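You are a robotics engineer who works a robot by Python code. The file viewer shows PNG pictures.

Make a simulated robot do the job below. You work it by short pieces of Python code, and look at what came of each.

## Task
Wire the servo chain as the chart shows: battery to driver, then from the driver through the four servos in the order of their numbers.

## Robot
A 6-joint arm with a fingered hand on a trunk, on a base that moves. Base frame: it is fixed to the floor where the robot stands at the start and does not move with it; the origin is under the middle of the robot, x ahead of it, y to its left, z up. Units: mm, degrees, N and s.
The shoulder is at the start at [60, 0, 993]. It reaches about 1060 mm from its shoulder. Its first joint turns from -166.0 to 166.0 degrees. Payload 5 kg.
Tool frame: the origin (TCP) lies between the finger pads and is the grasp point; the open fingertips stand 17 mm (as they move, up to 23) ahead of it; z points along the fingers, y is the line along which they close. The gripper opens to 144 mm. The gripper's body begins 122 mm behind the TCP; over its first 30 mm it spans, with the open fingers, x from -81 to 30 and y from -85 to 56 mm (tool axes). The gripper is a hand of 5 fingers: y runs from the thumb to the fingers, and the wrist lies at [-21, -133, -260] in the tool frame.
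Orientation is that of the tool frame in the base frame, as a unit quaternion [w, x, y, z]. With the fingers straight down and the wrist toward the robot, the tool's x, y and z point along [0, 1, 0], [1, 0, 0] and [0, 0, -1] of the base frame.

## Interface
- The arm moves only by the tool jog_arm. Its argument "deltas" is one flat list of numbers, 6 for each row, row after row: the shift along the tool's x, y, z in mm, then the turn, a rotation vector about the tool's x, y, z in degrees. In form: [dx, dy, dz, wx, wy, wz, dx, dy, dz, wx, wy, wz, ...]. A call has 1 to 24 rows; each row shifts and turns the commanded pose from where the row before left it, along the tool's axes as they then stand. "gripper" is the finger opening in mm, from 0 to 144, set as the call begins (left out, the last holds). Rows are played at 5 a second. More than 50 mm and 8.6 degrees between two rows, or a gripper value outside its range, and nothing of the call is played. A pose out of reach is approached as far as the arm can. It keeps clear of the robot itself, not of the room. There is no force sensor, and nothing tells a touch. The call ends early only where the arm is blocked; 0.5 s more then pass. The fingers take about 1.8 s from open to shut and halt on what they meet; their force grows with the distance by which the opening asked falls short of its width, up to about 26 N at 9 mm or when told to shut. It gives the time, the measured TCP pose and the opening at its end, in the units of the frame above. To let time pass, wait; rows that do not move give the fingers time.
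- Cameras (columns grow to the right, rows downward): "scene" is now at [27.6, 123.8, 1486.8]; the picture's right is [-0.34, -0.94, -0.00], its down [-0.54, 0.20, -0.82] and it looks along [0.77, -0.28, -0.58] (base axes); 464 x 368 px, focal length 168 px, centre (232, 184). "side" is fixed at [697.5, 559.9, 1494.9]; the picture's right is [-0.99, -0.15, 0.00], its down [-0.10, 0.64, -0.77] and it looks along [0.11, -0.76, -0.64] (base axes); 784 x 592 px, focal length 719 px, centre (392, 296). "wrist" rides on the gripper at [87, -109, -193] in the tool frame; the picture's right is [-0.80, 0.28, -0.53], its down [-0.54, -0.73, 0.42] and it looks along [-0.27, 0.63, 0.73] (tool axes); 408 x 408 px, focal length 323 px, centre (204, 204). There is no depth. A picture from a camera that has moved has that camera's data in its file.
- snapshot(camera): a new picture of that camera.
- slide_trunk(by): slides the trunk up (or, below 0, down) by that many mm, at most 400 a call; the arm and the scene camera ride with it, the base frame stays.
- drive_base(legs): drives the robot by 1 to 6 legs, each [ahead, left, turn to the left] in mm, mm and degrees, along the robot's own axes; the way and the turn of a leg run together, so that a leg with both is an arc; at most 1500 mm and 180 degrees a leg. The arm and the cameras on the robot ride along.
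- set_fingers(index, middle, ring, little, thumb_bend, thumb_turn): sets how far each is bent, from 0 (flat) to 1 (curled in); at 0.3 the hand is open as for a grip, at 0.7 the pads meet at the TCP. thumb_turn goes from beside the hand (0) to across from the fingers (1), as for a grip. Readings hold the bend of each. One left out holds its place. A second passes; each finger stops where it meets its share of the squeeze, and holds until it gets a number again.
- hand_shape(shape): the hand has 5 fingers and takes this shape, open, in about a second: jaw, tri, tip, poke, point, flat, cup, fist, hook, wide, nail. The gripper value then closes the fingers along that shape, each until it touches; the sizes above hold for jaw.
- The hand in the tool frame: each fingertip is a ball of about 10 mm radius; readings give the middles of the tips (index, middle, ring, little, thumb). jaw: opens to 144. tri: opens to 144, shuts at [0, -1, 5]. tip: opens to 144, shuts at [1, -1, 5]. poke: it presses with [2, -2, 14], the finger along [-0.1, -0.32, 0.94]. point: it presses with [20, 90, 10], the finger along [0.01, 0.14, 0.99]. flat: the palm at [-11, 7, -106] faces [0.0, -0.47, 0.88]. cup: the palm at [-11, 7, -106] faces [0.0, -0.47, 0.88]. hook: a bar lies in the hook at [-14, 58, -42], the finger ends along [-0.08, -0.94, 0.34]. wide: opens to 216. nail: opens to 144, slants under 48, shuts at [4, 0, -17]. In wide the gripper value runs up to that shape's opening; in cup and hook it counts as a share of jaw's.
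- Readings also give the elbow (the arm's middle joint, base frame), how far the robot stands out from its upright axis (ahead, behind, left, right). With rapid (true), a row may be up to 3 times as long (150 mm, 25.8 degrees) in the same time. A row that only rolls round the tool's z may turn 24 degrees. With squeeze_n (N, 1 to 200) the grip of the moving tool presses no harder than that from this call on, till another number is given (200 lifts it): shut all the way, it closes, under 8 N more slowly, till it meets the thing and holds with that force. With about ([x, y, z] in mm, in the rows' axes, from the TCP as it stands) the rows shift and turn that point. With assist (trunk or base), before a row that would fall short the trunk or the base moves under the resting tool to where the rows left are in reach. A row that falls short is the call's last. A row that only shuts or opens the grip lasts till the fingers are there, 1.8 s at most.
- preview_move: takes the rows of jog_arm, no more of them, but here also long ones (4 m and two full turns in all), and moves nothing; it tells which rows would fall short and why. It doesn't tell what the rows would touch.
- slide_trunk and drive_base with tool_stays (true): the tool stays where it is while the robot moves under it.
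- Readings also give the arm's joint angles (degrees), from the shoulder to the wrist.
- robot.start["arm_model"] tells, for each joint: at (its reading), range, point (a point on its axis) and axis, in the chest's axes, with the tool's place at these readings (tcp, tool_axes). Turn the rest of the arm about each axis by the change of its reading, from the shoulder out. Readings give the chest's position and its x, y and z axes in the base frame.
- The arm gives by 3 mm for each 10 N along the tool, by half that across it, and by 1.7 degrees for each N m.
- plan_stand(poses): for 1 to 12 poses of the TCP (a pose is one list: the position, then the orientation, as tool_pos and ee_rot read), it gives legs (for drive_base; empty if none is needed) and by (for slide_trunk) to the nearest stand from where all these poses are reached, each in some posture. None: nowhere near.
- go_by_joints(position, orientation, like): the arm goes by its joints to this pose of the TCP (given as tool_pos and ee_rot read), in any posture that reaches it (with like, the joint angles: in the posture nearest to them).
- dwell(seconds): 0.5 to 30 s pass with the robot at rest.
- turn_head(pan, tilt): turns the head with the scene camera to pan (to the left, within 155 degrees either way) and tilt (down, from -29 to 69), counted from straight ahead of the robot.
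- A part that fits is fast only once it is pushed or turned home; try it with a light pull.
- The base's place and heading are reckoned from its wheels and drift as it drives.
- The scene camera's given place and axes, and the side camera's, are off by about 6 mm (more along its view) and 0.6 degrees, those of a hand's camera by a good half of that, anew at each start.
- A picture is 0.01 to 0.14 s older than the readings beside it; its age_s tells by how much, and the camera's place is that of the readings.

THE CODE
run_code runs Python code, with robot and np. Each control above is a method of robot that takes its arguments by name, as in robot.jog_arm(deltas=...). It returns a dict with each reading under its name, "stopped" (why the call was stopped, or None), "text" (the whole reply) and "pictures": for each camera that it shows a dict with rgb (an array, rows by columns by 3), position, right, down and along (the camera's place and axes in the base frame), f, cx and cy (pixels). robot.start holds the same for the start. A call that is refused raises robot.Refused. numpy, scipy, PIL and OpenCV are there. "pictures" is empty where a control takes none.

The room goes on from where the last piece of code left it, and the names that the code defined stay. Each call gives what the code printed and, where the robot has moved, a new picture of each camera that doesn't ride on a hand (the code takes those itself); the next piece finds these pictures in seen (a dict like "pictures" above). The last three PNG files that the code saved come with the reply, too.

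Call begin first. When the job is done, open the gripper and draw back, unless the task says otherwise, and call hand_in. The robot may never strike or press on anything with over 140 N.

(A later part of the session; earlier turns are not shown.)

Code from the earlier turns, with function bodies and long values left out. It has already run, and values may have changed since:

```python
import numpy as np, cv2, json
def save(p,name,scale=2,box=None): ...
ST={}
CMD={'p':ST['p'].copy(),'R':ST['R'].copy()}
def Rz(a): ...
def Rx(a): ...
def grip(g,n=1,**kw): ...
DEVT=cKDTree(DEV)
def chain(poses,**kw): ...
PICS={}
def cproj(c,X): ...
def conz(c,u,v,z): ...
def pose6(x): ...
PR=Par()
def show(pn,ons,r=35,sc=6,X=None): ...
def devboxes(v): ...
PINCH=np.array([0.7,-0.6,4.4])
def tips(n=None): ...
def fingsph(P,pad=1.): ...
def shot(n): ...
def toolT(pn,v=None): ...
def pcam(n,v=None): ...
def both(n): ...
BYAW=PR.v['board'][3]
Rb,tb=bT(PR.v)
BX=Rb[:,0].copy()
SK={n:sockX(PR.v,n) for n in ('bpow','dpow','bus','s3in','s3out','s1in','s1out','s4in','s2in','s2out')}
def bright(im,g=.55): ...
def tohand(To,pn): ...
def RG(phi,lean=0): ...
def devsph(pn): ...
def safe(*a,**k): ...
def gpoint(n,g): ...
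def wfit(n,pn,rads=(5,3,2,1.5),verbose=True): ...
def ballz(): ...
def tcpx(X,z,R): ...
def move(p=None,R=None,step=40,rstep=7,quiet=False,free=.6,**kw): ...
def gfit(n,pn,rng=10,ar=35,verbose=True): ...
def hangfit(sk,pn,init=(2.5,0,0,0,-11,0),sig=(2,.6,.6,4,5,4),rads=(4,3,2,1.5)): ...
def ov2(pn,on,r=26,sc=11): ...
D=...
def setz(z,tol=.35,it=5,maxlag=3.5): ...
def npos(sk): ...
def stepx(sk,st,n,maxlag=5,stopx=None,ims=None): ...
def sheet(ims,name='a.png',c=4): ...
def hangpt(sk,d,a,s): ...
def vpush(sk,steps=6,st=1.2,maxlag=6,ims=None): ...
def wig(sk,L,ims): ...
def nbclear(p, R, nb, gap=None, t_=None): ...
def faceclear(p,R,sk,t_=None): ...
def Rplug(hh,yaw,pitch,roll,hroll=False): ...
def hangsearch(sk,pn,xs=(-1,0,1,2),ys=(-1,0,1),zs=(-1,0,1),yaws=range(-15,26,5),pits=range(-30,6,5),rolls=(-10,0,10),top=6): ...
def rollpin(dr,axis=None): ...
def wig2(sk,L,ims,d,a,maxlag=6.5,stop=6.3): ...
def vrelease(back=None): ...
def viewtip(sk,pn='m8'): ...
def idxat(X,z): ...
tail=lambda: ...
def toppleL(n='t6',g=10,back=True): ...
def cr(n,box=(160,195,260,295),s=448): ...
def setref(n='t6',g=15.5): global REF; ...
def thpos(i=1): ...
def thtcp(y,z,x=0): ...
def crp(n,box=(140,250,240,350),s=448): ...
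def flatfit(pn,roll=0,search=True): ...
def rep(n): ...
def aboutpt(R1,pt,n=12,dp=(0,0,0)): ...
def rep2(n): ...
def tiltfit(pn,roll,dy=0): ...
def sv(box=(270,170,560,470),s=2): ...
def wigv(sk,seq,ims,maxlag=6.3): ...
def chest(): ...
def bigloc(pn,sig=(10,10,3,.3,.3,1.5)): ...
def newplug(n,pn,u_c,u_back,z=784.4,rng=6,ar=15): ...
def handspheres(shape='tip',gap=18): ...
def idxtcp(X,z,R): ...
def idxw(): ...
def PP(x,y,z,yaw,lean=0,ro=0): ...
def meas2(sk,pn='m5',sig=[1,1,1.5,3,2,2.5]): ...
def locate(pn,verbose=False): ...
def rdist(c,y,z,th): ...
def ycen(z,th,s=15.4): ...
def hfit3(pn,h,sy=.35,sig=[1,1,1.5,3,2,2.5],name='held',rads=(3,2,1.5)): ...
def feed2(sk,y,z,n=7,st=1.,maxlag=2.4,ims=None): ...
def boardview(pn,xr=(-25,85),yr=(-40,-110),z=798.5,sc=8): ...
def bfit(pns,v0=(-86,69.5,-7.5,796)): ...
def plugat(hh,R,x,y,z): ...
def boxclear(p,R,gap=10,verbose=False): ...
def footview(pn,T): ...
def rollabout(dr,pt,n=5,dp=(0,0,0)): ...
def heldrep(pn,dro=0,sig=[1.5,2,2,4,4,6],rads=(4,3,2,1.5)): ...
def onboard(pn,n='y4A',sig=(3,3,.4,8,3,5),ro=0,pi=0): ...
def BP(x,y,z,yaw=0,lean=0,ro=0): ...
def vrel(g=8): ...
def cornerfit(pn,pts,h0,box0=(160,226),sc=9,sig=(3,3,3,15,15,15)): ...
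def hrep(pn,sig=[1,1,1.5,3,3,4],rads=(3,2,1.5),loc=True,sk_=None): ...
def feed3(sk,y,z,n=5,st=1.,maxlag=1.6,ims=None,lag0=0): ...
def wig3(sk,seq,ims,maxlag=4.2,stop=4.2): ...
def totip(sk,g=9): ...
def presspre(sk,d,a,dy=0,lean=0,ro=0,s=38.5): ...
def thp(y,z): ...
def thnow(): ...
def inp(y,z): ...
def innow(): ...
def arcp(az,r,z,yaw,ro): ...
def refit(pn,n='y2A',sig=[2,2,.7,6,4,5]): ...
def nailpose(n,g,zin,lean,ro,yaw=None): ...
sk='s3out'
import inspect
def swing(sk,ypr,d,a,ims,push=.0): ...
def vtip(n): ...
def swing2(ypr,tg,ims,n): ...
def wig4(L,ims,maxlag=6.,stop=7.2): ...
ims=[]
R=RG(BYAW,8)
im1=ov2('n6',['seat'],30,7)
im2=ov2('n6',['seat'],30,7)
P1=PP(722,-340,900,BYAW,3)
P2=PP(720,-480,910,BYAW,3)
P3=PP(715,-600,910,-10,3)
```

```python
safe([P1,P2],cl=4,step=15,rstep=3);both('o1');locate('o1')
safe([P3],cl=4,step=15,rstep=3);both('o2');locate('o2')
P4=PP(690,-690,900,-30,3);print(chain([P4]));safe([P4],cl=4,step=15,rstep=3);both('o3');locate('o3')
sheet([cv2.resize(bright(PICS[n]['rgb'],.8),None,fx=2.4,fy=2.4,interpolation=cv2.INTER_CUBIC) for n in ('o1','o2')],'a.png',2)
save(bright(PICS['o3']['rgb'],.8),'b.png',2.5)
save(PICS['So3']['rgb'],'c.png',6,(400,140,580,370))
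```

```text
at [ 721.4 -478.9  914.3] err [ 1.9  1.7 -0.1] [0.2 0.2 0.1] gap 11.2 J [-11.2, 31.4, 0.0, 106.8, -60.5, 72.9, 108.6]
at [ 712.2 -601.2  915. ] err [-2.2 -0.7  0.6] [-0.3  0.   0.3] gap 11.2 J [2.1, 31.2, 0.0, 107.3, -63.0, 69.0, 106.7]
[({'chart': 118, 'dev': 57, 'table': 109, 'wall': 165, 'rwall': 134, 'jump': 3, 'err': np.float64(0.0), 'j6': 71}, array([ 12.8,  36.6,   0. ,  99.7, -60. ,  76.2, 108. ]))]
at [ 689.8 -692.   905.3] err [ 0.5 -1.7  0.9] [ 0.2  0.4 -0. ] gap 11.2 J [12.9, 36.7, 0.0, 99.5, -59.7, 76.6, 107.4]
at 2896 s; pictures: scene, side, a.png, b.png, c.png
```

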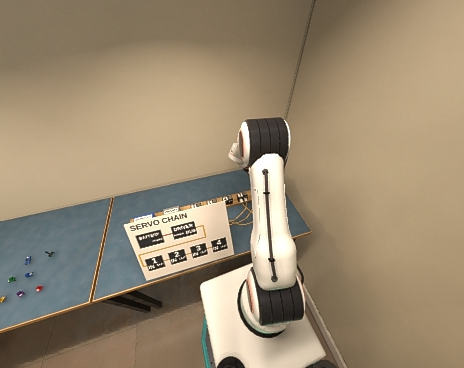

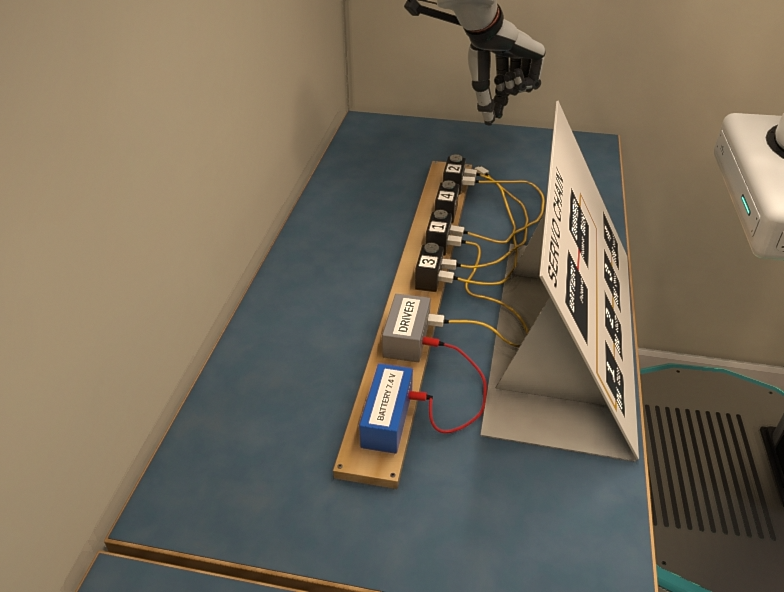

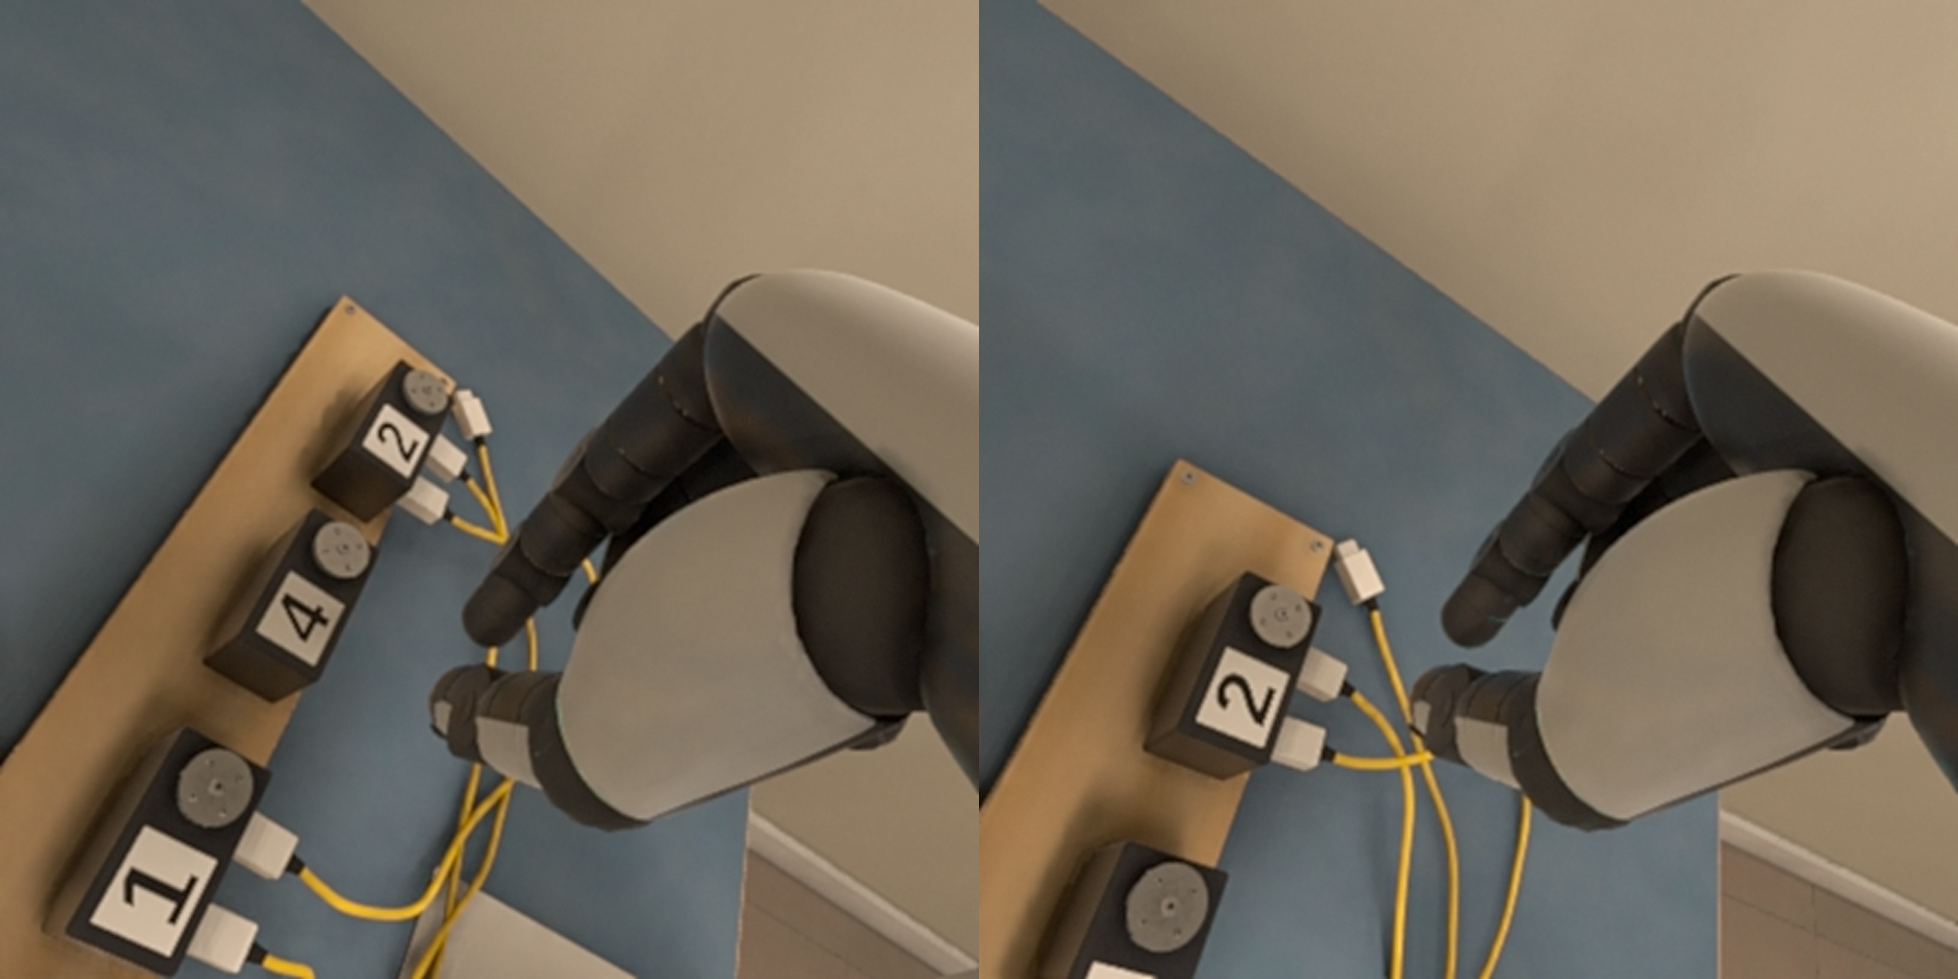

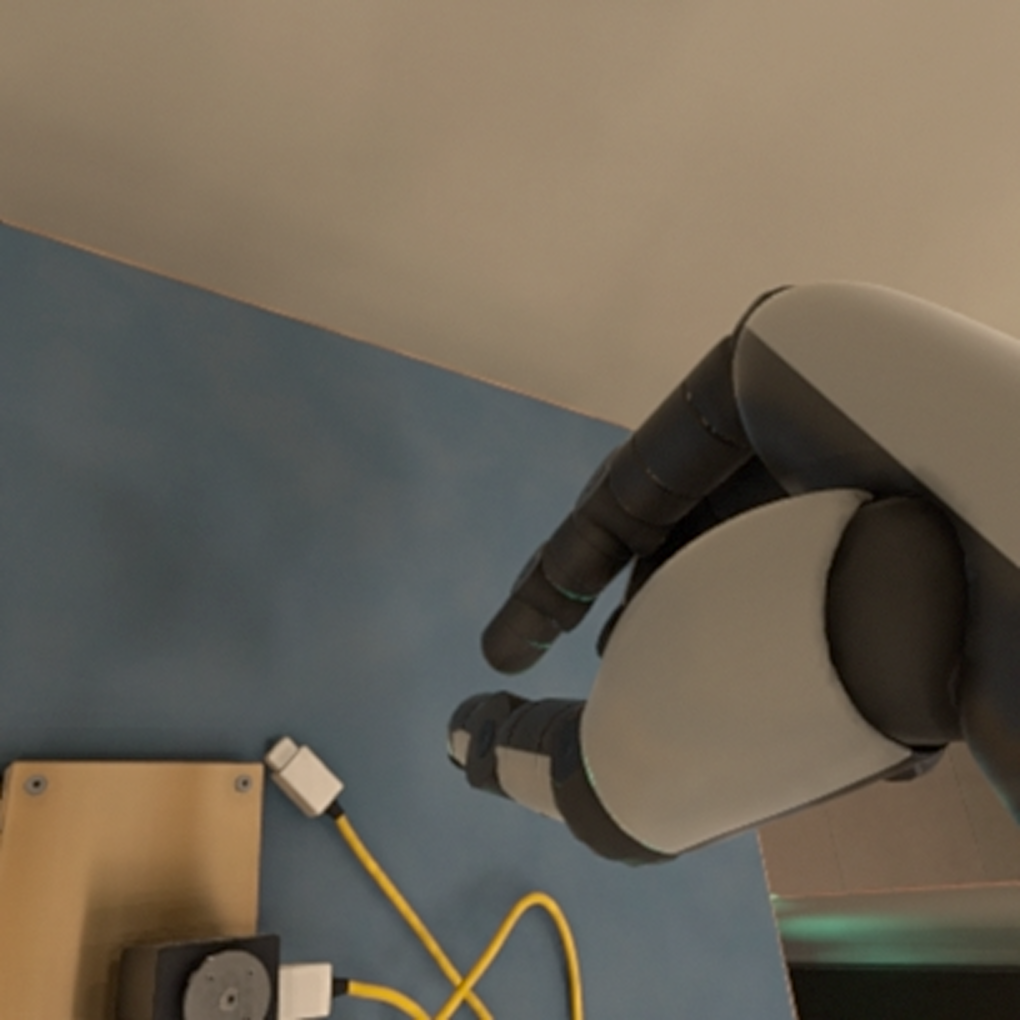

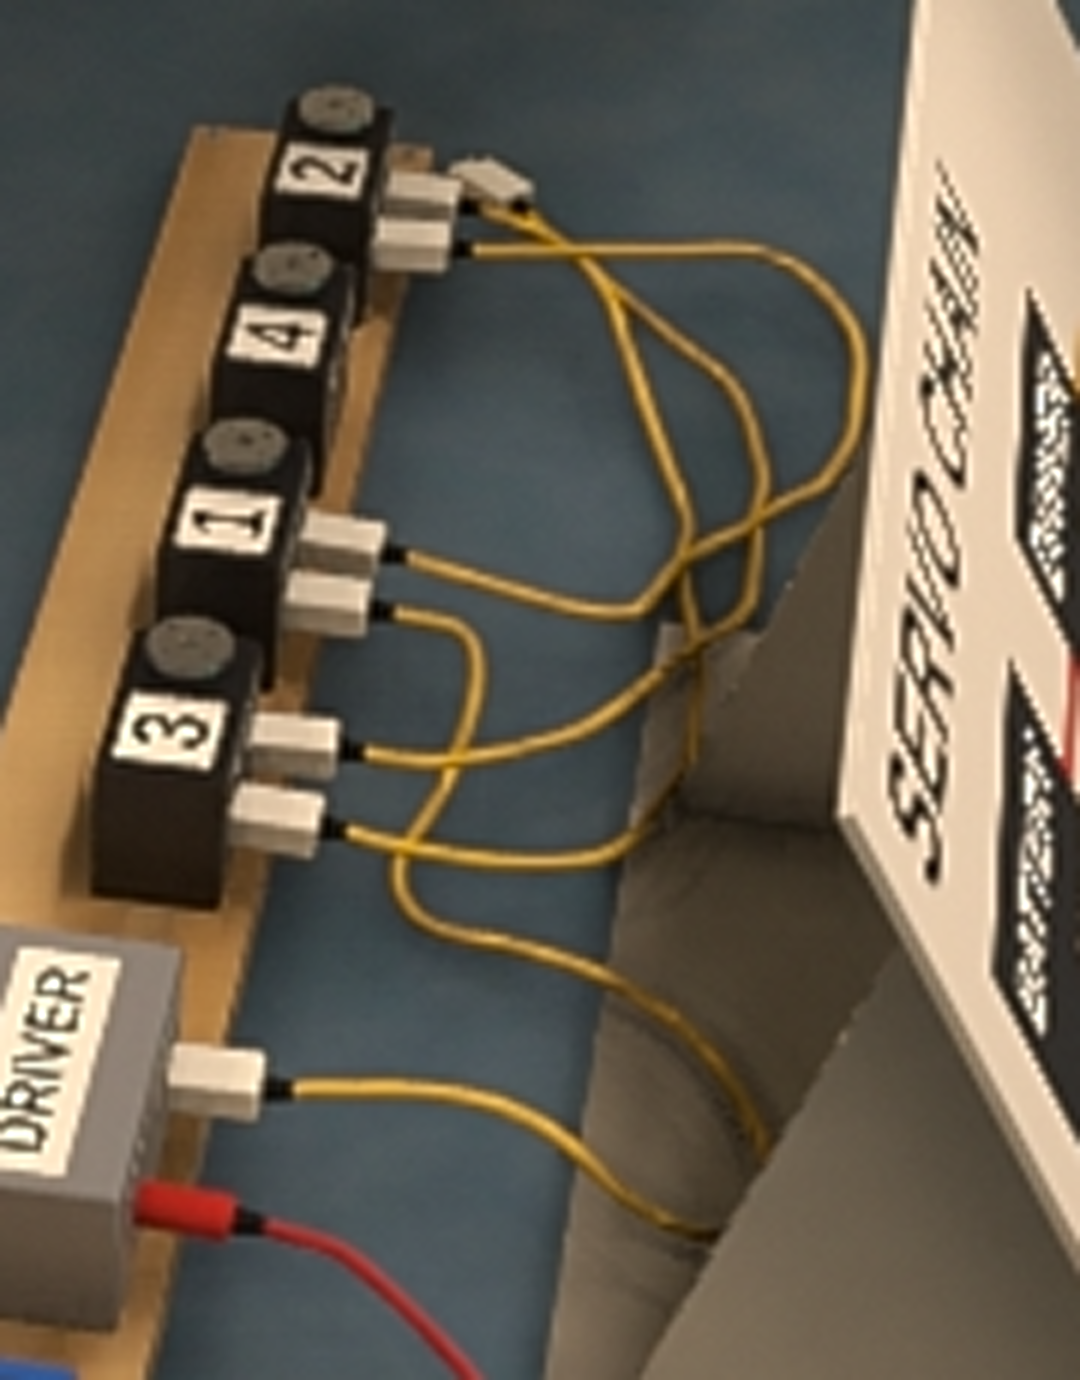

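```python
Q1=PP(600,-680,880,-20,5);Q2=PP(575,-620,860,-3,8);Q3=PP(590,-560,870,0,10)
for m,q in chain([Q1,Q2,Q3]): print(m,q)
safe([Q1],cl=6,step=15,rstep=3);both('o4');locate('o4')
safe([Q2],cl=6,step=15,rstep=3);both('o5');locate('o5')
sheet([cv2.resize(bright(PICS[n]['rgb'],.8),None,fx=2.4,fy=2.4,interpolation=cv2.INTER_CUBIC) for n in ('o4','o5')],'a.png',2)
```

```text
{'chart': 100, 'dev': 77, 'table': 89, 'wall': 188, 'rwall': 133, 'jump': 5, 'err': np.float64(0.0), 'j6': 62} [ 13.8  27.3   0.  120.3 -64.5  62.  114.1]
{'chart': 38, 'dev': 129, 'table': 69, 'wall': 276, 'rwall': 154, 'jump': 4, 'err': np.float64(0.0), 'j6': 55} [  5.9  24.3   0.  130.8 -70.9  54.5 117.5]
{'chart': 6, 'dev': 137, 'table': 73, 'wall': 297, 'rwall': 214, 'jump': 3, 'err': np.float64(0.0), 'j6': 56} [ -3.   24.3   0.  128.3 -65.6  60.3 113.1]
at [ 599.8 -679.2  884.3] err [ 0.3  1.3 -0.1] [-0.4 -0.3 -0.2] gap 11.2 J [13.6, 27.3, 0.0, 120.6, -64.7, 61.8, 114.9]
at [ 577.  -621.5  864.5] err [ 2.1 -0.9  0. ] [-0.1  0.3 -0.3] gap 11.2 J [5.9, 24.7, 0.0, 130.4, -70.8, 54.7, 117.3]
at 2900 s; pictures: scene, side, a.png
```

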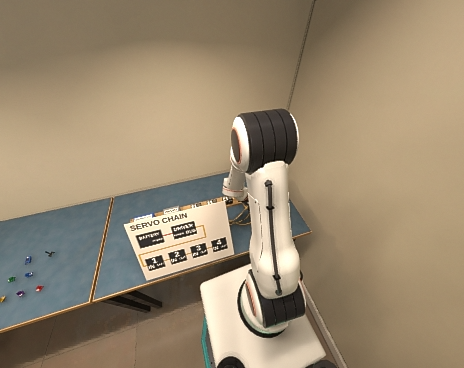

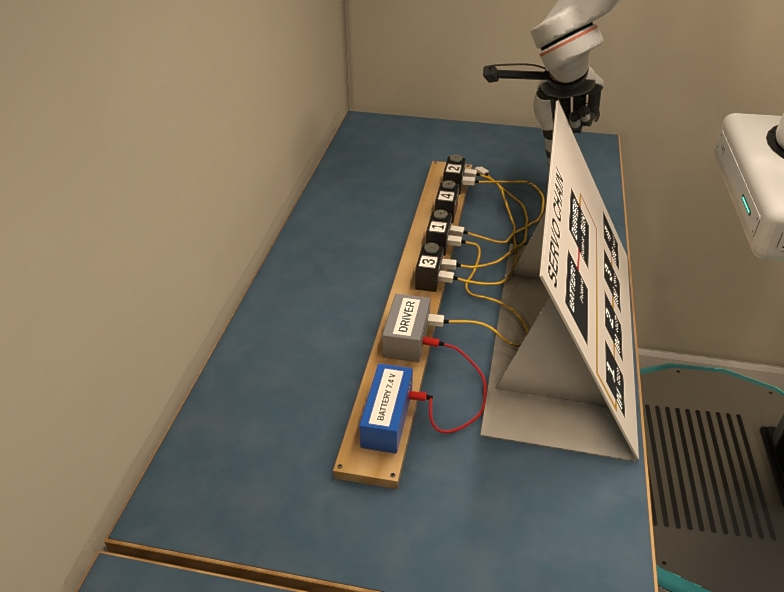

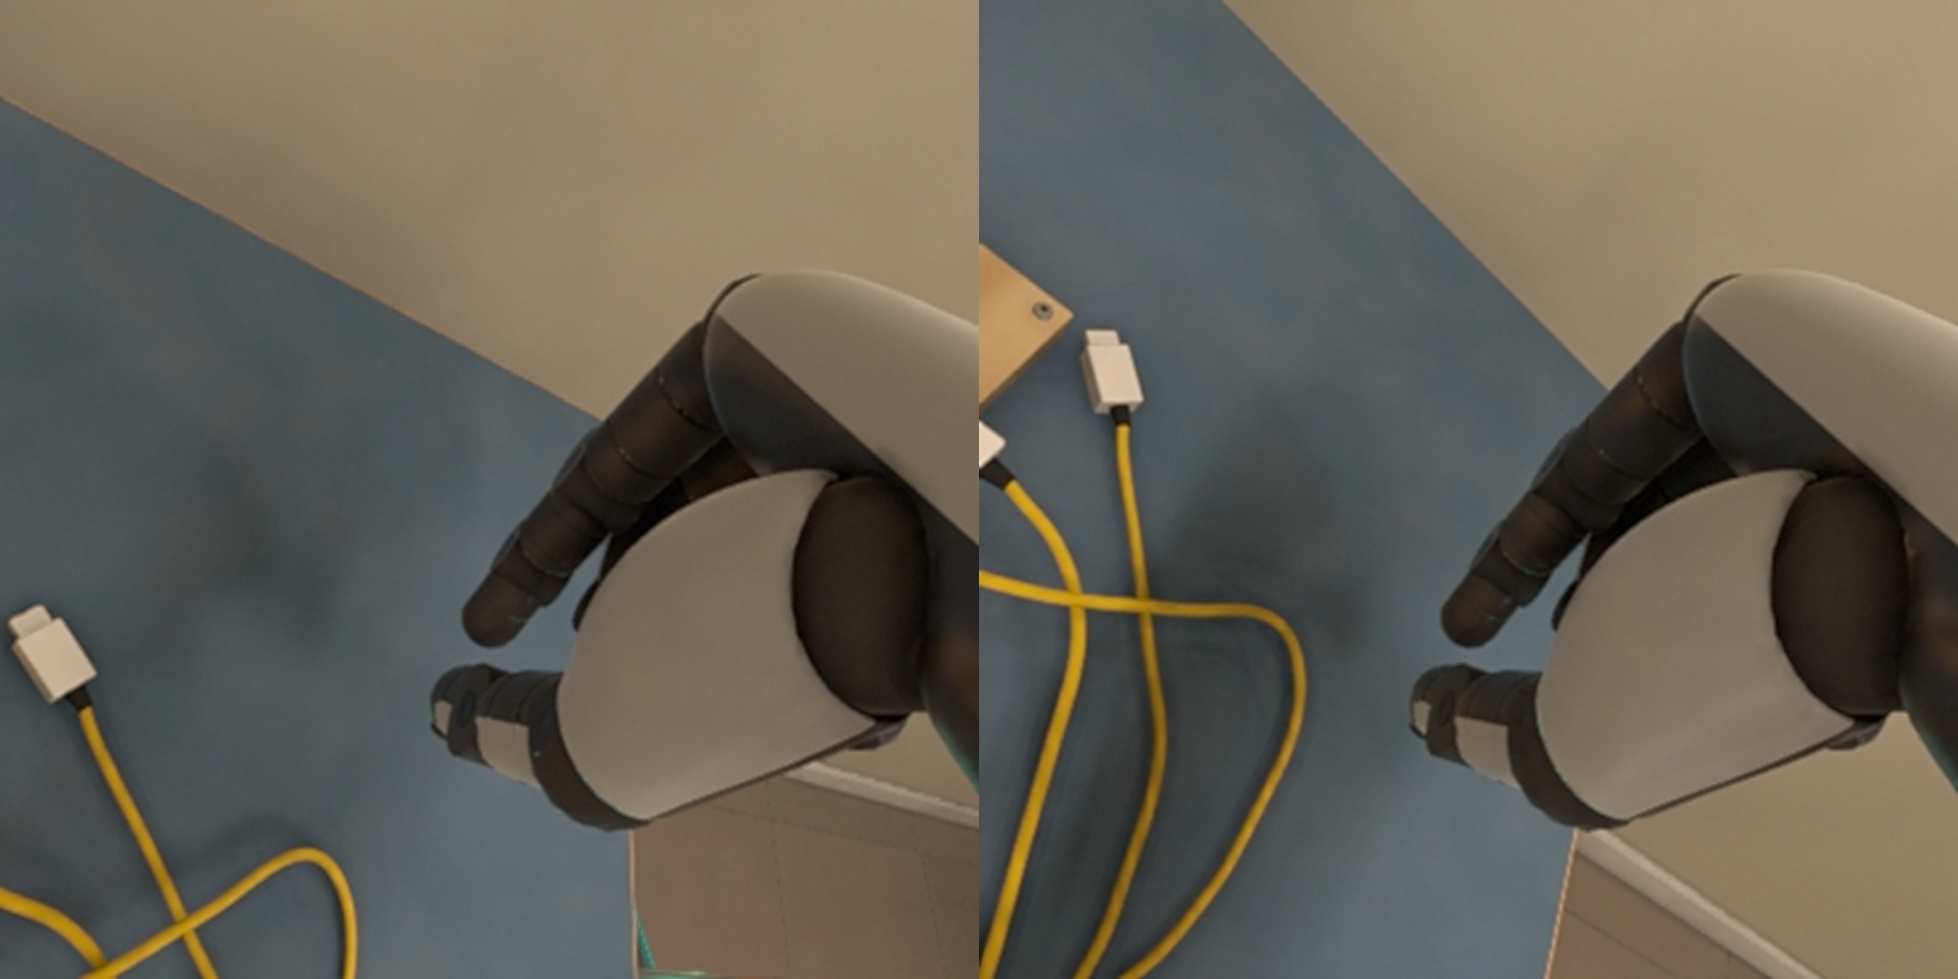

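```python
from scipy.optimize import least_squares
def U5(L): return (np.array(L,float)-[979,0])/2.4
def U4(L): return np.array(L,float)/2.4
def U3(L): return np.array(L,float)/2.5
def US(L): return np.array(L,float)/6+[400,140]
TR={'y3':{'o5':U5([(980,578),(1030,593),(1080,602),(1140,606),(1200,610),(1250,611),(1280,622),(1297,650),(1299,700),(1280,760),(1245,835),(1205,900),(1160,950),(1125,978)]),
 'o4':U4([(95,975),(140,950),(185,925),(230,893),(270,866),(305,852),(330,866),(345,900),(350,940),(350,975)]),
 'o3':U3([(440,1018),(465,985),(495,940),(520,908),(537,899),(555,910),(570,950),(577,1015)]),
 'o2':U5([(1340,760),(1375,765),(1420,760),(1527,805),(1518,870),(1490,960)]),
 'o1':U4([(305,868),(335,900),(380,914),(415,905),(440,870),(460,835),(500,795),(455,520),(500,540),(590,570)]),
 'So3':US([(470,250),(570,250),(680,248),(750,248),(800,268),(845,320),(860,370),(855,430),(825,485),(760,515),(685,558),(640,608),(590,610),(500,588),(405,555)])},
'y2':{'o5':U5([(1122,425),(1128,500),(1140,580),(1150,660),(1158,730),(1155,780),(1135,860),(1105,940),(1085,978)]),
 'o4':U4([(85,712),(105,765),(140,840),(180,915),(210,978)]),'o3':U3([(342,820),(380,880),(420,930),(460,985),(485,1018)]),
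 'o2':U5([(1375,615),(1395,680),(1425,770),(1450,850),(1455,900),(1453,975)]),
 'o1':U4([(482,450),(495,510),(530,630),(532,665),(505,800),(495,850),(470,900),(435,950)]),
 'So3':US([(530,212),(580,255),(630,300),(680,340),(730,382),(760,450),(763,510),(750,595),(735,622),(690,655),(620,712),(560,742),(470,760),(365,752)])},
'y4':{'o5':U5([(1008,483),(1045,525),(1070,575),(1078,620),(1072,680),(1045,770),(1015,870),(985,975)]),
 'o2':U5([(1355,695),(1385,725),(1405,770),(1410,830),(1402,900),(1398,975)]),
 'o1':U4([(472,485),(495,520),(492,660),(476,770),(462,840),(448,920)]),
 'So3':US([(480,208),(540,232),(590,265),(620,320),(650,410),(685,520),(688,600),(695,680),(693,760),(660,815),(610,855),(520,865),(430,850),(345,832)])}}
def resamp(X,n):
    s=np.r_[0,np.cumsum(np.linalg.norm(np.diff(X,axis=0),axis=1))];t=np.linspace(0,s[-1],n);return np.stack([np.interp(t,s,X[:,i]) for i in range(X.shape[1])],1)
def pdist_(u,P):
    A=P[:-1][None];B=P[1:][None];U=u[:,None];t=np.clip(((U-A)*(B-A)).sum(-1)/(((B-A)**2).sum(-1)+1e-9),0,1);return np.linalg.norm(U-A-t[...,None]*(B-A),axis=-1).min(1)
def cordfit(T,e0,e1,zmid=800,n=24,side='So3'):
    c=pcam(side);u=T[side];z=np.interp(np.linspace(0,1,len(u)),[0,.3,.7,1],[e0[2],zmid,zmid,e1[2]])
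    X=np.array([conz(c,*uu,zz) for uu,zz in zip(u,z)]);X[0]=e0;X[-1]=e1;X=resamp(X,n);C={k:pcam(k) for k in T}
    def res(x):
        Y=np.vstack([e0,x.reshape(-1,3),e1]);r=[pdist_(T[k],cproj(C[k],Y)) for k in T];L=np.linalg.norm(np.diff(Y,axis=0),axis=1)
        return np.concatenate(r+[np.diff(Y,2,axis=0).ravel()*.12,np.diff(L)*.5,np.minimum(Y[:,2]-781.5,0)])
    s=least_squares(res,X[1:-1].ravel(),loss='soft_l1',max_nfev=60);Y=np.vstack([e0,s.x.reshape(-1,3),e1])
    print('len',np.linalg.norm(np.diff(Y,axis=0),axis=1).sum().round(),{k:pdist_(T[k],cproj(C[k],Y)).mean().round(1) for k in T});return Y
ims=[newplug('y2B','o5',((1112-979)/2.4,370/2.4),((1122-979)/2.4,425/2.4))];wfit('y2B','o4');wfit('y2B','o3');ims.append(bright(show('o3',['y2B'],30,7),.8))
bt=lambda s_:SK[s_]-BX*30
CO={}
CO['y3']=cordfit(TR['y3'],bt('s2in'),bt('s1out'));CO['y2']=cordfit(TR['y2'],gpoint('y2B',30),bt('s3out'),785);CO['y4']=cordfit(TR['y4'],bt('s2out'),bt('s3in'))
for k in CO: print(k,np.round(CO[k]).astype(int).tolist())
sheet(ims,'a.png',2)
```

```text
search [ 711.3 -689.4  784.4  -44.8    0.     0. ] 669.0
  y2B @ o5 [ 710.4 -688.4  784.4  -46.4   -0.    -0. ]
  y2B @ o4 [ 708.9 -689.6  784.4  -46.5   -0.    -0. ]
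  y2B @ o3 [ 709.1 -688.   784.4  -46.7   -0.    -0. ]
len 414.0 {'o5': np.float64(0.4), 'o4': np.float64(1.0), 'o3': np.float64(0.8), 'o2': np.float64(0.6), 'o1': np.float64(0.3), 'So3': np.float64(0.4)}
len 400.0 {'o5': np.float64(0.9), 'o4': np.float64(1.0), 'o3': np.float64(0.3), 'o2': np.float64(0.2), 'o1': np.float64(0.2), 'So3': np.float64(0.2)}
len 395.0 {'o5': np.float64(0.8), 'o2': np.float64(0.6), 'o1': np.float64(0.3), 'So3': np.float64(0.3)}
y3 [[706, -585, 818], [688, -590, 815], [672, -597, 814], [656, -605, 811], [641, -615, 806], [626, -624, 802], [607, -629, 798], [594, -615, 793], [588, -596, 789], [588, -575, 785], [589, -555, 782], [596, -536, 782], [606, -521, 786], [600, -506, 793], [613, -496, 792], [627, -487, 790], [637, -473, 789], [643, -458, 790], [648, -442, 792], [657, -430, 797], [671, -423, 803], [685, -420, 809], [701, -420, 813], [715, -426, 817]]
y2 [[689, -666, 784], [678, -650, 783], [667, -635, 782], [655, -621, 781], [645, -606, 781], [634, -592, 781], [627, -577, 784], [621, -561, 785], [618, -545, 786], [616, -528, 786], [616, -512, 783], [616, -495, 782], [616, -479, 783], [618, -462, 786], [624, -446, 786], [632, -431, 788], [640, -416, 790], [648, -401, 792], [657, -386, 793], [668, -372, 796], [680, -360, 800], [693, -349, 804], [706, -340, 810], [720, -331, 817]]
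y4 [[704, -616, 818], [689, -607, 816], [676, -597, 815], [667, -583, 812], [660, -568, 807], [656, -552, 801], [650, -537, 795], [644, -522, 790], [639, -505, 786], [638, -488, 785], [637, -470, 786], [637, -453, 788], [635, -435, 789], [634, -418, 788], [634, -401, 786], [634, -384, 784], [639, -367, 783], [646, -352, 783], [656, -338, 785], [667, -327, 789], [681, -318, 794], [694, -311, 801], [708, -306, 809], [722, -301, 817]]
at 2900 s; pictures: a.png
```

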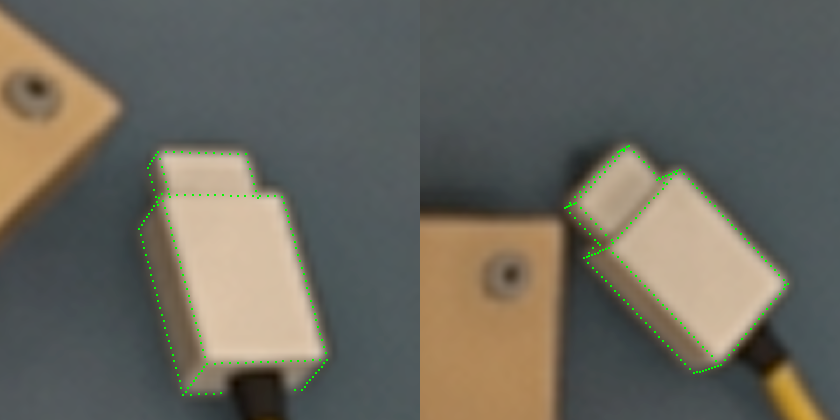

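```python
v=PR.v['y2B'];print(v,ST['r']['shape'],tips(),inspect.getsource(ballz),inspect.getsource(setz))
g0=gpoint('y2B',18);print(g0)
A=[PP(g0[0]-10,g0[1],860,v[3]),PP(g0[0],g0[1],815,v[3]),PP(g0[0],g0[1],790.5,v[3]),PP(665,-670,790.5,-55),PP(640,-625,790.5,-58),PP(625,-600,790.5,-58),PP(620,-570,795,-40),PP(660,-520,805,-15,3),PP(700,-505,792,-5,3)]
for m,q in chain(A): print(m,q)
t_=tips()
for gp in (18,20):
    tt=np.array([[.7,-.6+gp/2+10,4.4],[.7,-.6-gp/2-10.7,4.4]]);S=fingsph(dict(tips=tt,shape='tip',tR=A[2][1],tp=A[2][0]),pad=0)
    X=(S[:,:3]-tb)@Rb;print(gp,np.round(np.c_[S[:,:3],S[:,3]][[0,1,4,10,16]],1).tolist(),np.round((DEVT.query(S[:,:3])[0]-S[:,3]).min(),1))
print(np.round(Rb.T@(np.array([723,-686,795])-tb),1), np.round(Rb.T@(g0-tb),1))
```

```text
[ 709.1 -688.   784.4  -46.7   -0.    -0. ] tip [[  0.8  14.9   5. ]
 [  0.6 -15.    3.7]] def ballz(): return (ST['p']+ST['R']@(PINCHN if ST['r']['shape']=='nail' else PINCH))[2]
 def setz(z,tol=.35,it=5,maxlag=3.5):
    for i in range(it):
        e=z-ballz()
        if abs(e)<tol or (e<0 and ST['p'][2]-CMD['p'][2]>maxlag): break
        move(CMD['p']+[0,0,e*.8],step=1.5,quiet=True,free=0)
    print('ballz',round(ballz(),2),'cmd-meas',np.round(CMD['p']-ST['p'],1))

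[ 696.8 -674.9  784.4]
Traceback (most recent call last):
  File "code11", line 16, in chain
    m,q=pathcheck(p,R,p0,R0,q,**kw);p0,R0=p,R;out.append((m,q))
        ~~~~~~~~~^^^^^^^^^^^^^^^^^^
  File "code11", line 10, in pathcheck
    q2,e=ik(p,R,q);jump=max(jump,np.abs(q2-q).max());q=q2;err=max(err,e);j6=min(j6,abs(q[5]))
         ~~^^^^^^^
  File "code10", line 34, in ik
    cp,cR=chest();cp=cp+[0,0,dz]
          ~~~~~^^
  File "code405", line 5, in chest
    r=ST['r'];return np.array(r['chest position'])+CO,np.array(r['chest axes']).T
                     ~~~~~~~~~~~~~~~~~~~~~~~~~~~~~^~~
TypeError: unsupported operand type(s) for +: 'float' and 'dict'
at 2900 s; pictures: none, as the robot has not moved
```

```python
CORD=CO
import linecache
CO=np.zeros(3)
for m,q in chain(A): print(m,q)
for gp in (18,20):
    tt=np.array([[.7,-.6+gp/2+10,4.4],[.7,-.6-gp/2-10,4.4]]);S=fingsph(dict(tips=tt,shape='tip',tR=A[2][1],tp=A[2][0]),pad=0)
    print(gp,np.round(S[[0,1,4,10,16]],1).tolist(),np.round((DEVT.query(S[:,:3])[0]-S[:,3]).min(),1))
print(np.round(Rb.T@(np.array([723,-686,795])-tb),1), np.round(Rb.T@(S[0,:3]-tb),1))
```

```text
{'chart': 41, 'dev': 32, 'table': 69, 'wall': 166, 'rwall': 160, 'jump': 5, 'err': np.float64(0.0), 'j6': 58} [ 12.   43.2   0.   95.3 -55.3  80.6 120.9]
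{'chart': 125, 'dev': 5, 'table': 24, 'wall': 156, 'rwall': 160, 'jump': 3, 'err': np.float64(0.0), 'j6': 78} [ 11.8  49.4   0.   91.8 -54.8  77.8 123.6]
{'chart': 115, 'dev': -9, 'table': 0, 'wall': 156, 'rwall': 161, 'jump': 3, 'err': np.float64(0.0), 'j6': 76} [ 11.8  52.3   0.   90.7 -54.6  75.8 125.4]
{'chart': 112, 'dev': -6, 'table': 0, 'wall': 171, 'rwall': 165, 'jump': 2, 'err': np.float64(0.0), 'j6': 76} [ 13.   50.7   0.   94.1 -51.2  76.7 130.1]
{'chart': 82, 'dev': 11, 'table': 0, 'wall': 196, 'rwall': 185, 'jump': 2, 'err': np.float64(0.0), 'j6': 75} [  9.3  47.9   0.  100.1 -47.5  75.3 135.8]
{'chart': 62, 'dev': 34, 'table': 0, 'wall': 222, 'rwall': 228, 'jump': 2, 'err': np.float64(0.0), 'j6': 74} [  6.9  46.1   0.  104.  -45.9  73.7 138.7]
{'chart': 18, 'dev': 46, 'table': 1, 'wall': 232, 'rwall': 244, 'jump': 2, 'err': np.float64(0.0), 'j6': 66} [  0.7  41.8   0.  112.3 -52.2  66.1 138. ]
{'chart': 18, 'dev': 49, 'table': 6, 'wall': 225, 'rwall': 264, 'jump': 2, 'err': np.float64(0.0), 'j6': 63} [ -7.   40.4   0.  112.6 -59.4  62.8 127.5]
{'chart': 22, 'dev': 18, 'table': 1, 'wall': 204, 'rwall': 307, 'jump': 2, 'err': np.float64(0.0), 'j6': 60} [ -8.8  43.9   0.  108.3 -63.4  60.3 124.3]
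18 [[710.6, -661.9, 790.5, 10.5], [682.9, -688.0, 790.5, 9.0], [714.9, -657.8, 803.3, 11.3], [721.5, -651.6, 822.5, 12.5], [732.4, -641.3, 862.5, 16.0]] -2.7
20 [[711.3, -661.2, 790.5, 10.5], [682.2, -688.7, 790.5, 9.0], [715.7, -657.1, 803.3, 11.3], [722.2, -650.9, 822.5, 12.5], [733.1, -640.7, 862.5, 16.0]] -3.5
[ -7.4 -85.2 -44.7] [-20.5 -61.1 -49.2]
at 2900 s; pictures: none, as the robot has not moved
```

```python
print([ (np.round(lo,1),np.round(hi,1)) for lo,hi in devboxes(PR.v)], tb)
for pn,u in (('o3',(263/2.5,763/2.5)),('o5',((1073-979)/2.4,316/2.4)),('o2',((1334-979)/2.4,540/2.4))):
    X=conz(pcam(pn),*u,795);print(pn,np.round(X,1),np.round(Rb.T@(X-tb),1))
X=conz(pcam('o3'),258/2.5,925/2.5,795);print(np.round(X,1),np.round(Rb.T@(X-tb),1))
D=(DEVT.data-tb)@Rb;m=(D[:,2]<-44)&(D[:,1]<-50);print(D[m].min(0),D[m].max(0))
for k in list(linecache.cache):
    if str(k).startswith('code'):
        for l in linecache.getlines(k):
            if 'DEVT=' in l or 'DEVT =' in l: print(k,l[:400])
```

```text
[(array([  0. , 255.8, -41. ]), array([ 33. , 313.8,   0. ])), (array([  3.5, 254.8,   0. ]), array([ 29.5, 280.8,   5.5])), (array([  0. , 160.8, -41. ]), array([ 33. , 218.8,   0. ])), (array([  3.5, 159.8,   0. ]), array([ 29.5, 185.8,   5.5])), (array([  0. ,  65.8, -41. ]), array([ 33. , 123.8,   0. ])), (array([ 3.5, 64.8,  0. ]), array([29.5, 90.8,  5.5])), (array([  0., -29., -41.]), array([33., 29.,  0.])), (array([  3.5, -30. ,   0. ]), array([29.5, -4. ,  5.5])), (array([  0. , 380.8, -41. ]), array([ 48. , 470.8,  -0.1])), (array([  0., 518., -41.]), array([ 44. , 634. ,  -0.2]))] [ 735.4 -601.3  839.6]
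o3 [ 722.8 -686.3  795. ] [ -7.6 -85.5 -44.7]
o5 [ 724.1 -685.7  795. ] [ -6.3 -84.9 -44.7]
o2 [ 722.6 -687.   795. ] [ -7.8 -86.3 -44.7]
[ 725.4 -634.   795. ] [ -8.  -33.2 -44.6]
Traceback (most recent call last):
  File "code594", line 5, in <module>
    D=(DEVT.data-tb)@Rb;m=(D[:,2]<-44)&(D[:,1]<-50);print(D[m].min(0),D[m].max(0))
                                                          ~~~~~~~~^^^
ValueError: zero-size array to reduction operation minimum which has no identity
at 2900 s; pictures: none, as the robot has not moved
```

```python
grip(19,n=2,squeeze_n=6)
g0=gpoint('y2B',19);Rg=RG(-43)@Rx(2)
B=[PP(620,-660,870,-25,3),PP(g0[0]-12,g0[1],860,-43,0,2),PP(g0[0]-4,g0[1],822,-43,0,2)]
for m,q in chain(B): print(m,q)
safe(B,cl=1,step=12,rstep=4)
both('p1');locate('p1',True);wfit('y2B','p1');print(tips(),ST['r']['finger_gap'])
save(bright(show('p1',['y2B'],70,5),.8),'a.png',1)
```

```text
{'chart': 45, 'dev': 95, 'table': 72, 'wall': 242, 'rwall': 158, 'jump': 4, 'err': np.float64(0.0), 'j6': 57} [ 10.8  30.5   0.  116.7 -61.9  64.6 118.6]
{'chart': 100, 'dev': 33, 'table': 69, 'wall': 175, 'rwall': 156, 'jump': 5, 'err': np.float64(0.0), 'j6': 67} [ 12.5  40.9   0.   98.8 -54.6  75.5 120.3]
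{'chart': 124, 'dev': 5, 'table': 31, 'wall': 167, 'rwall': 157, 'jump': 3, 'err': np.float64(0.0), 'j6': 73} [ 12.3  46.1   0.   96.1 -54.3  72.9 122.9]
at [ 690.5 -673.9  826.3] err [-0.5  0.4 -0.1] [-0.1 -0.1  0. ] gap 19.8 J [12.3, 45.7, 0.0, 96.9, -54.4, 72.3, 123.5]
p1 dp [0.0, 1.6, 0.5, 0.0, 0.0, 0.0] [1.0, 1.0, 1.0, 0.15, 0.15, 0.15]
  y2B @ p1 [ 708.9 -688.3  784.4  -46.8   -0.    -0. ]
[[  1.3  18.5   5.5]
 [  0.5 -19.3   3.6]] 19.8
at 2905 s; pictures: scene, side, a.png
```

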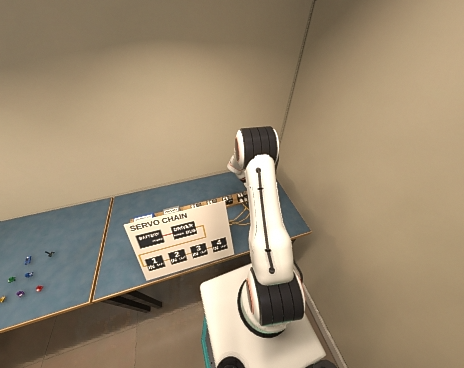

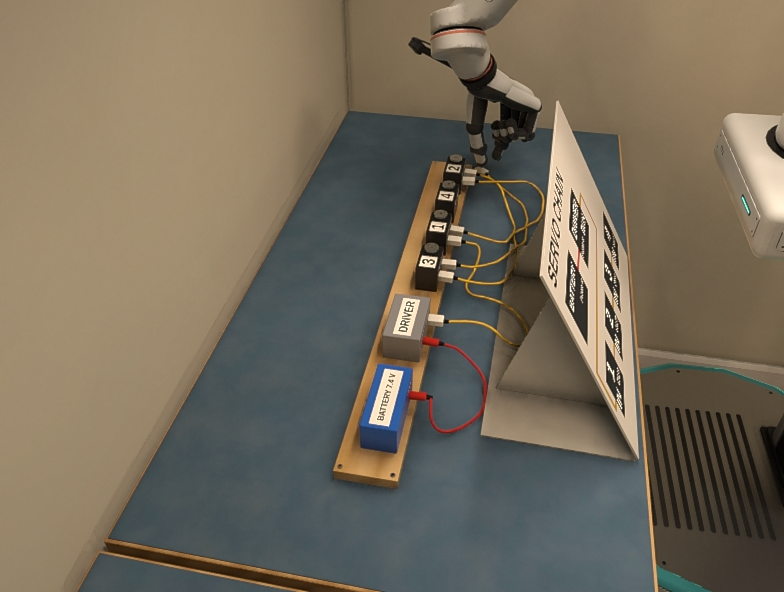

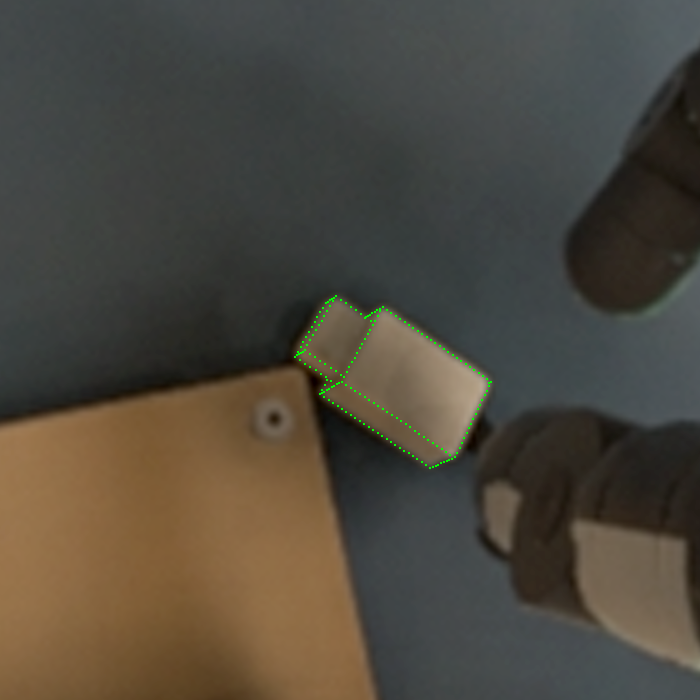

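```python
def dpof(pn):
    Rt,t=toolT(pn);return t-PICS[pn]['tp']
print(dpof('p1'))
def tipdown(n,g,Rg,pn,zc=790.8,sq=6,side=0):
    G=gpoint(n,g)+Rz(PR.v[n][3])@[0,side,0]-dpof(pn)
    move(tcpx(G,803,Rg),Rg,step=5,rstep=2,quiet=True,free=.4);move(tcpx(G,799,Rg),Rg,step=3,quiet=True,free=.3)
    move(tcpx(G,zc,Rg),Rg,step=2.5,quiet=True,free=0);setz(zc,maxlag=1.5)
    print('lag',np.round(ST['p']-CMD['p'],1))
Rg=RG(-44)@Rx(-1.5);tipdown('y2B',18.5,Rg,'p1',side=-.5);shot('p2');locate('p2');wfit('y2B','p2',(3,2,1.5));ims=[bright(show('p2',['y2B'],45,6),.8)]
grip(0,n=5,squeeze_n=6);print(ST['r']['finger_gap'],tips().tolist());shot('p3');locate('p3');wfit('y2B','p3',(3,2,1.5));ims.append(bright(show('p3',['y2B'],45,6),.8));print(tohand(pose6(PR.v['y2B']),'p3'))
sheet(ims,'a.png',2)
```

```text
[0.  1.6 0.5]
ballz 793.79 cmd-meas [ 0.5 -1.1 -3. ]
lag [-0.5  1.1  3. ]
  y2B @ p2 [ 709.1 -688.8  784.4  -46.6   -0.     0. ]
9.0 [[1.0, 12.2, 5.8], [-0.2, -17.1, 4.7]]
  y2B @ p3 [ 710.1 -687.6  784.4  -46.8   -0.     0. ]
[ 19.5  -0.6 -14.   -2.9   0.1   1.2]
at 2911 s; pictures: scene, side, a.png
```

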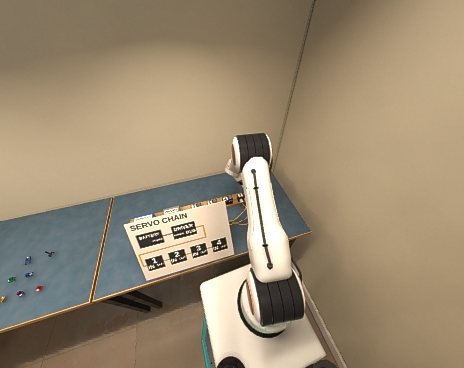

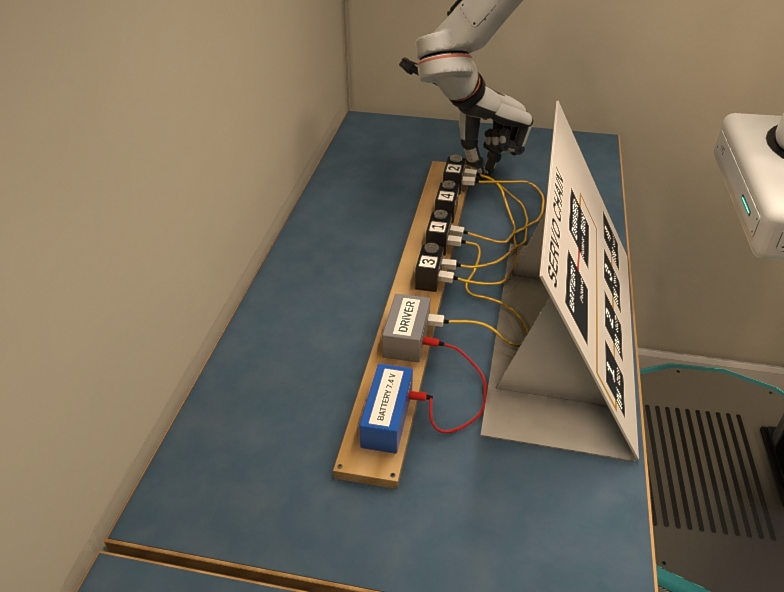

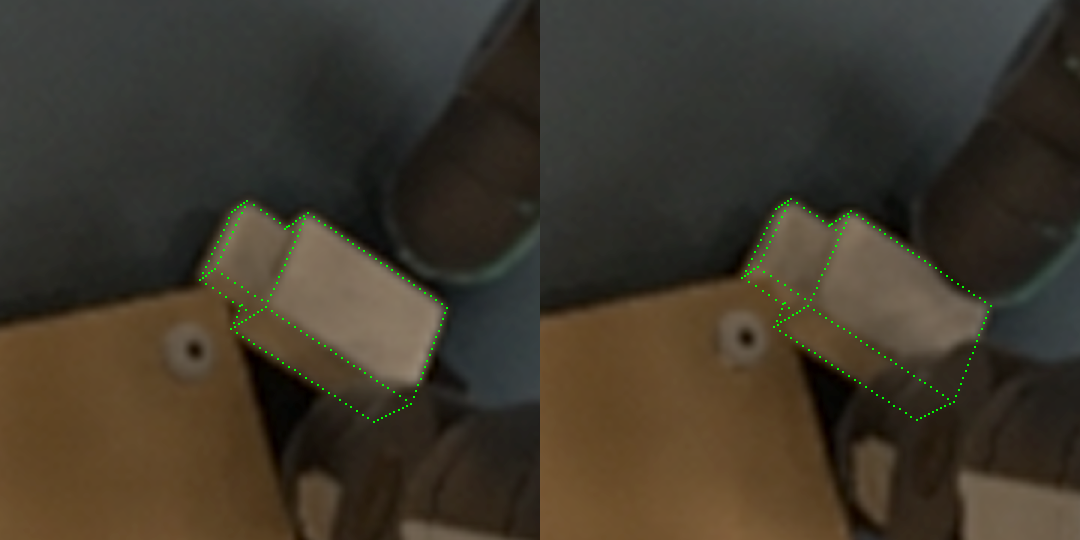

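```python
move(CMD['p']+[0,0,3.6],step=1.5,quiet=True,free=0);print(ballz(),np.round(ST['p']-CMD['p'],1),ST['r']['finger_gap'])
move(CMD['p']+[-15,0,0],step=3,quiet=True,free=0);shot('p4');locate('p4')
PR.v['y2B'][0]-=15;wfit('y2B','p4');print(tohand(pose6(PR.v['y2B']),'p4'),ballz(),ST['r']['finger_gap'])
save(bright(show('p4',['y2B'],45,6),.8),'a.png',1)
```

```text
794.0857011587575 [-0.5  0.1 -0.3] 8.2
  y2B @ p4 [ 694.  -689.5  784.4  -43.5   -0.     0. ]
[ 20.   -3.8 -18.3   0.6   0.1   1.3] 796.0890339598022 7.7
at 2913 s; pictures: scene, side, a.png
```

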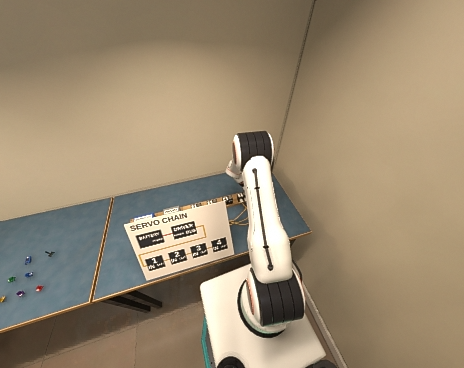

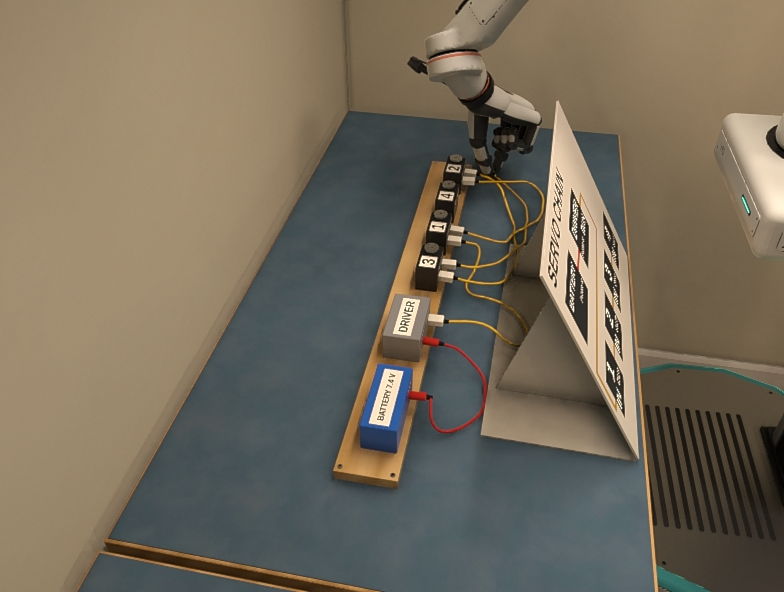

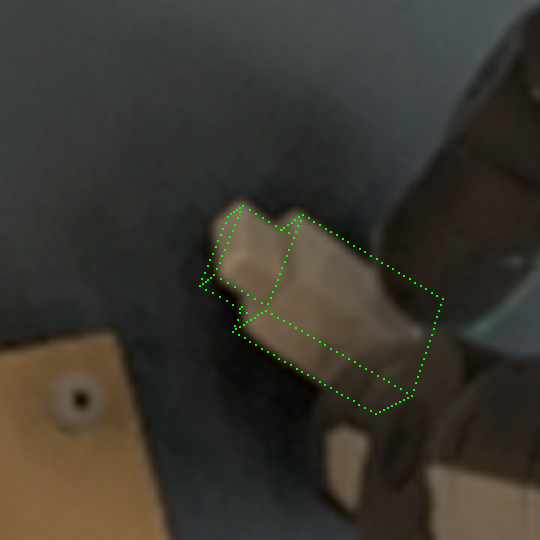

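```python
setz(794.6,maxlag=1.);grip(18,n=3);shot('p5');locate('p5');gfit('y2B','p5',6,15);print(tohand(pose6(PR.v['y2B']),'p5'),ballz(),ST['r']['finger_gap'])
save(bright(show('p5',['y2B'],45,6),.8),'a.png',1)
```

```text
ballz 796.09 cmd-meas [-1.2 -1.2 -1.7]
  search [ 695.1 -690.3  784.4  -52.5   -0.     0. ] 379.0
  y2B @ p5 [ 696.1 -690.2  784.4  -50.4   -0.     0. ]
[ 24.5  -1.2 -15.2  -6.3   0.    1.5] 794.1857011587575 19.0
at 2915 s; pictures: scene, side, a.png
```

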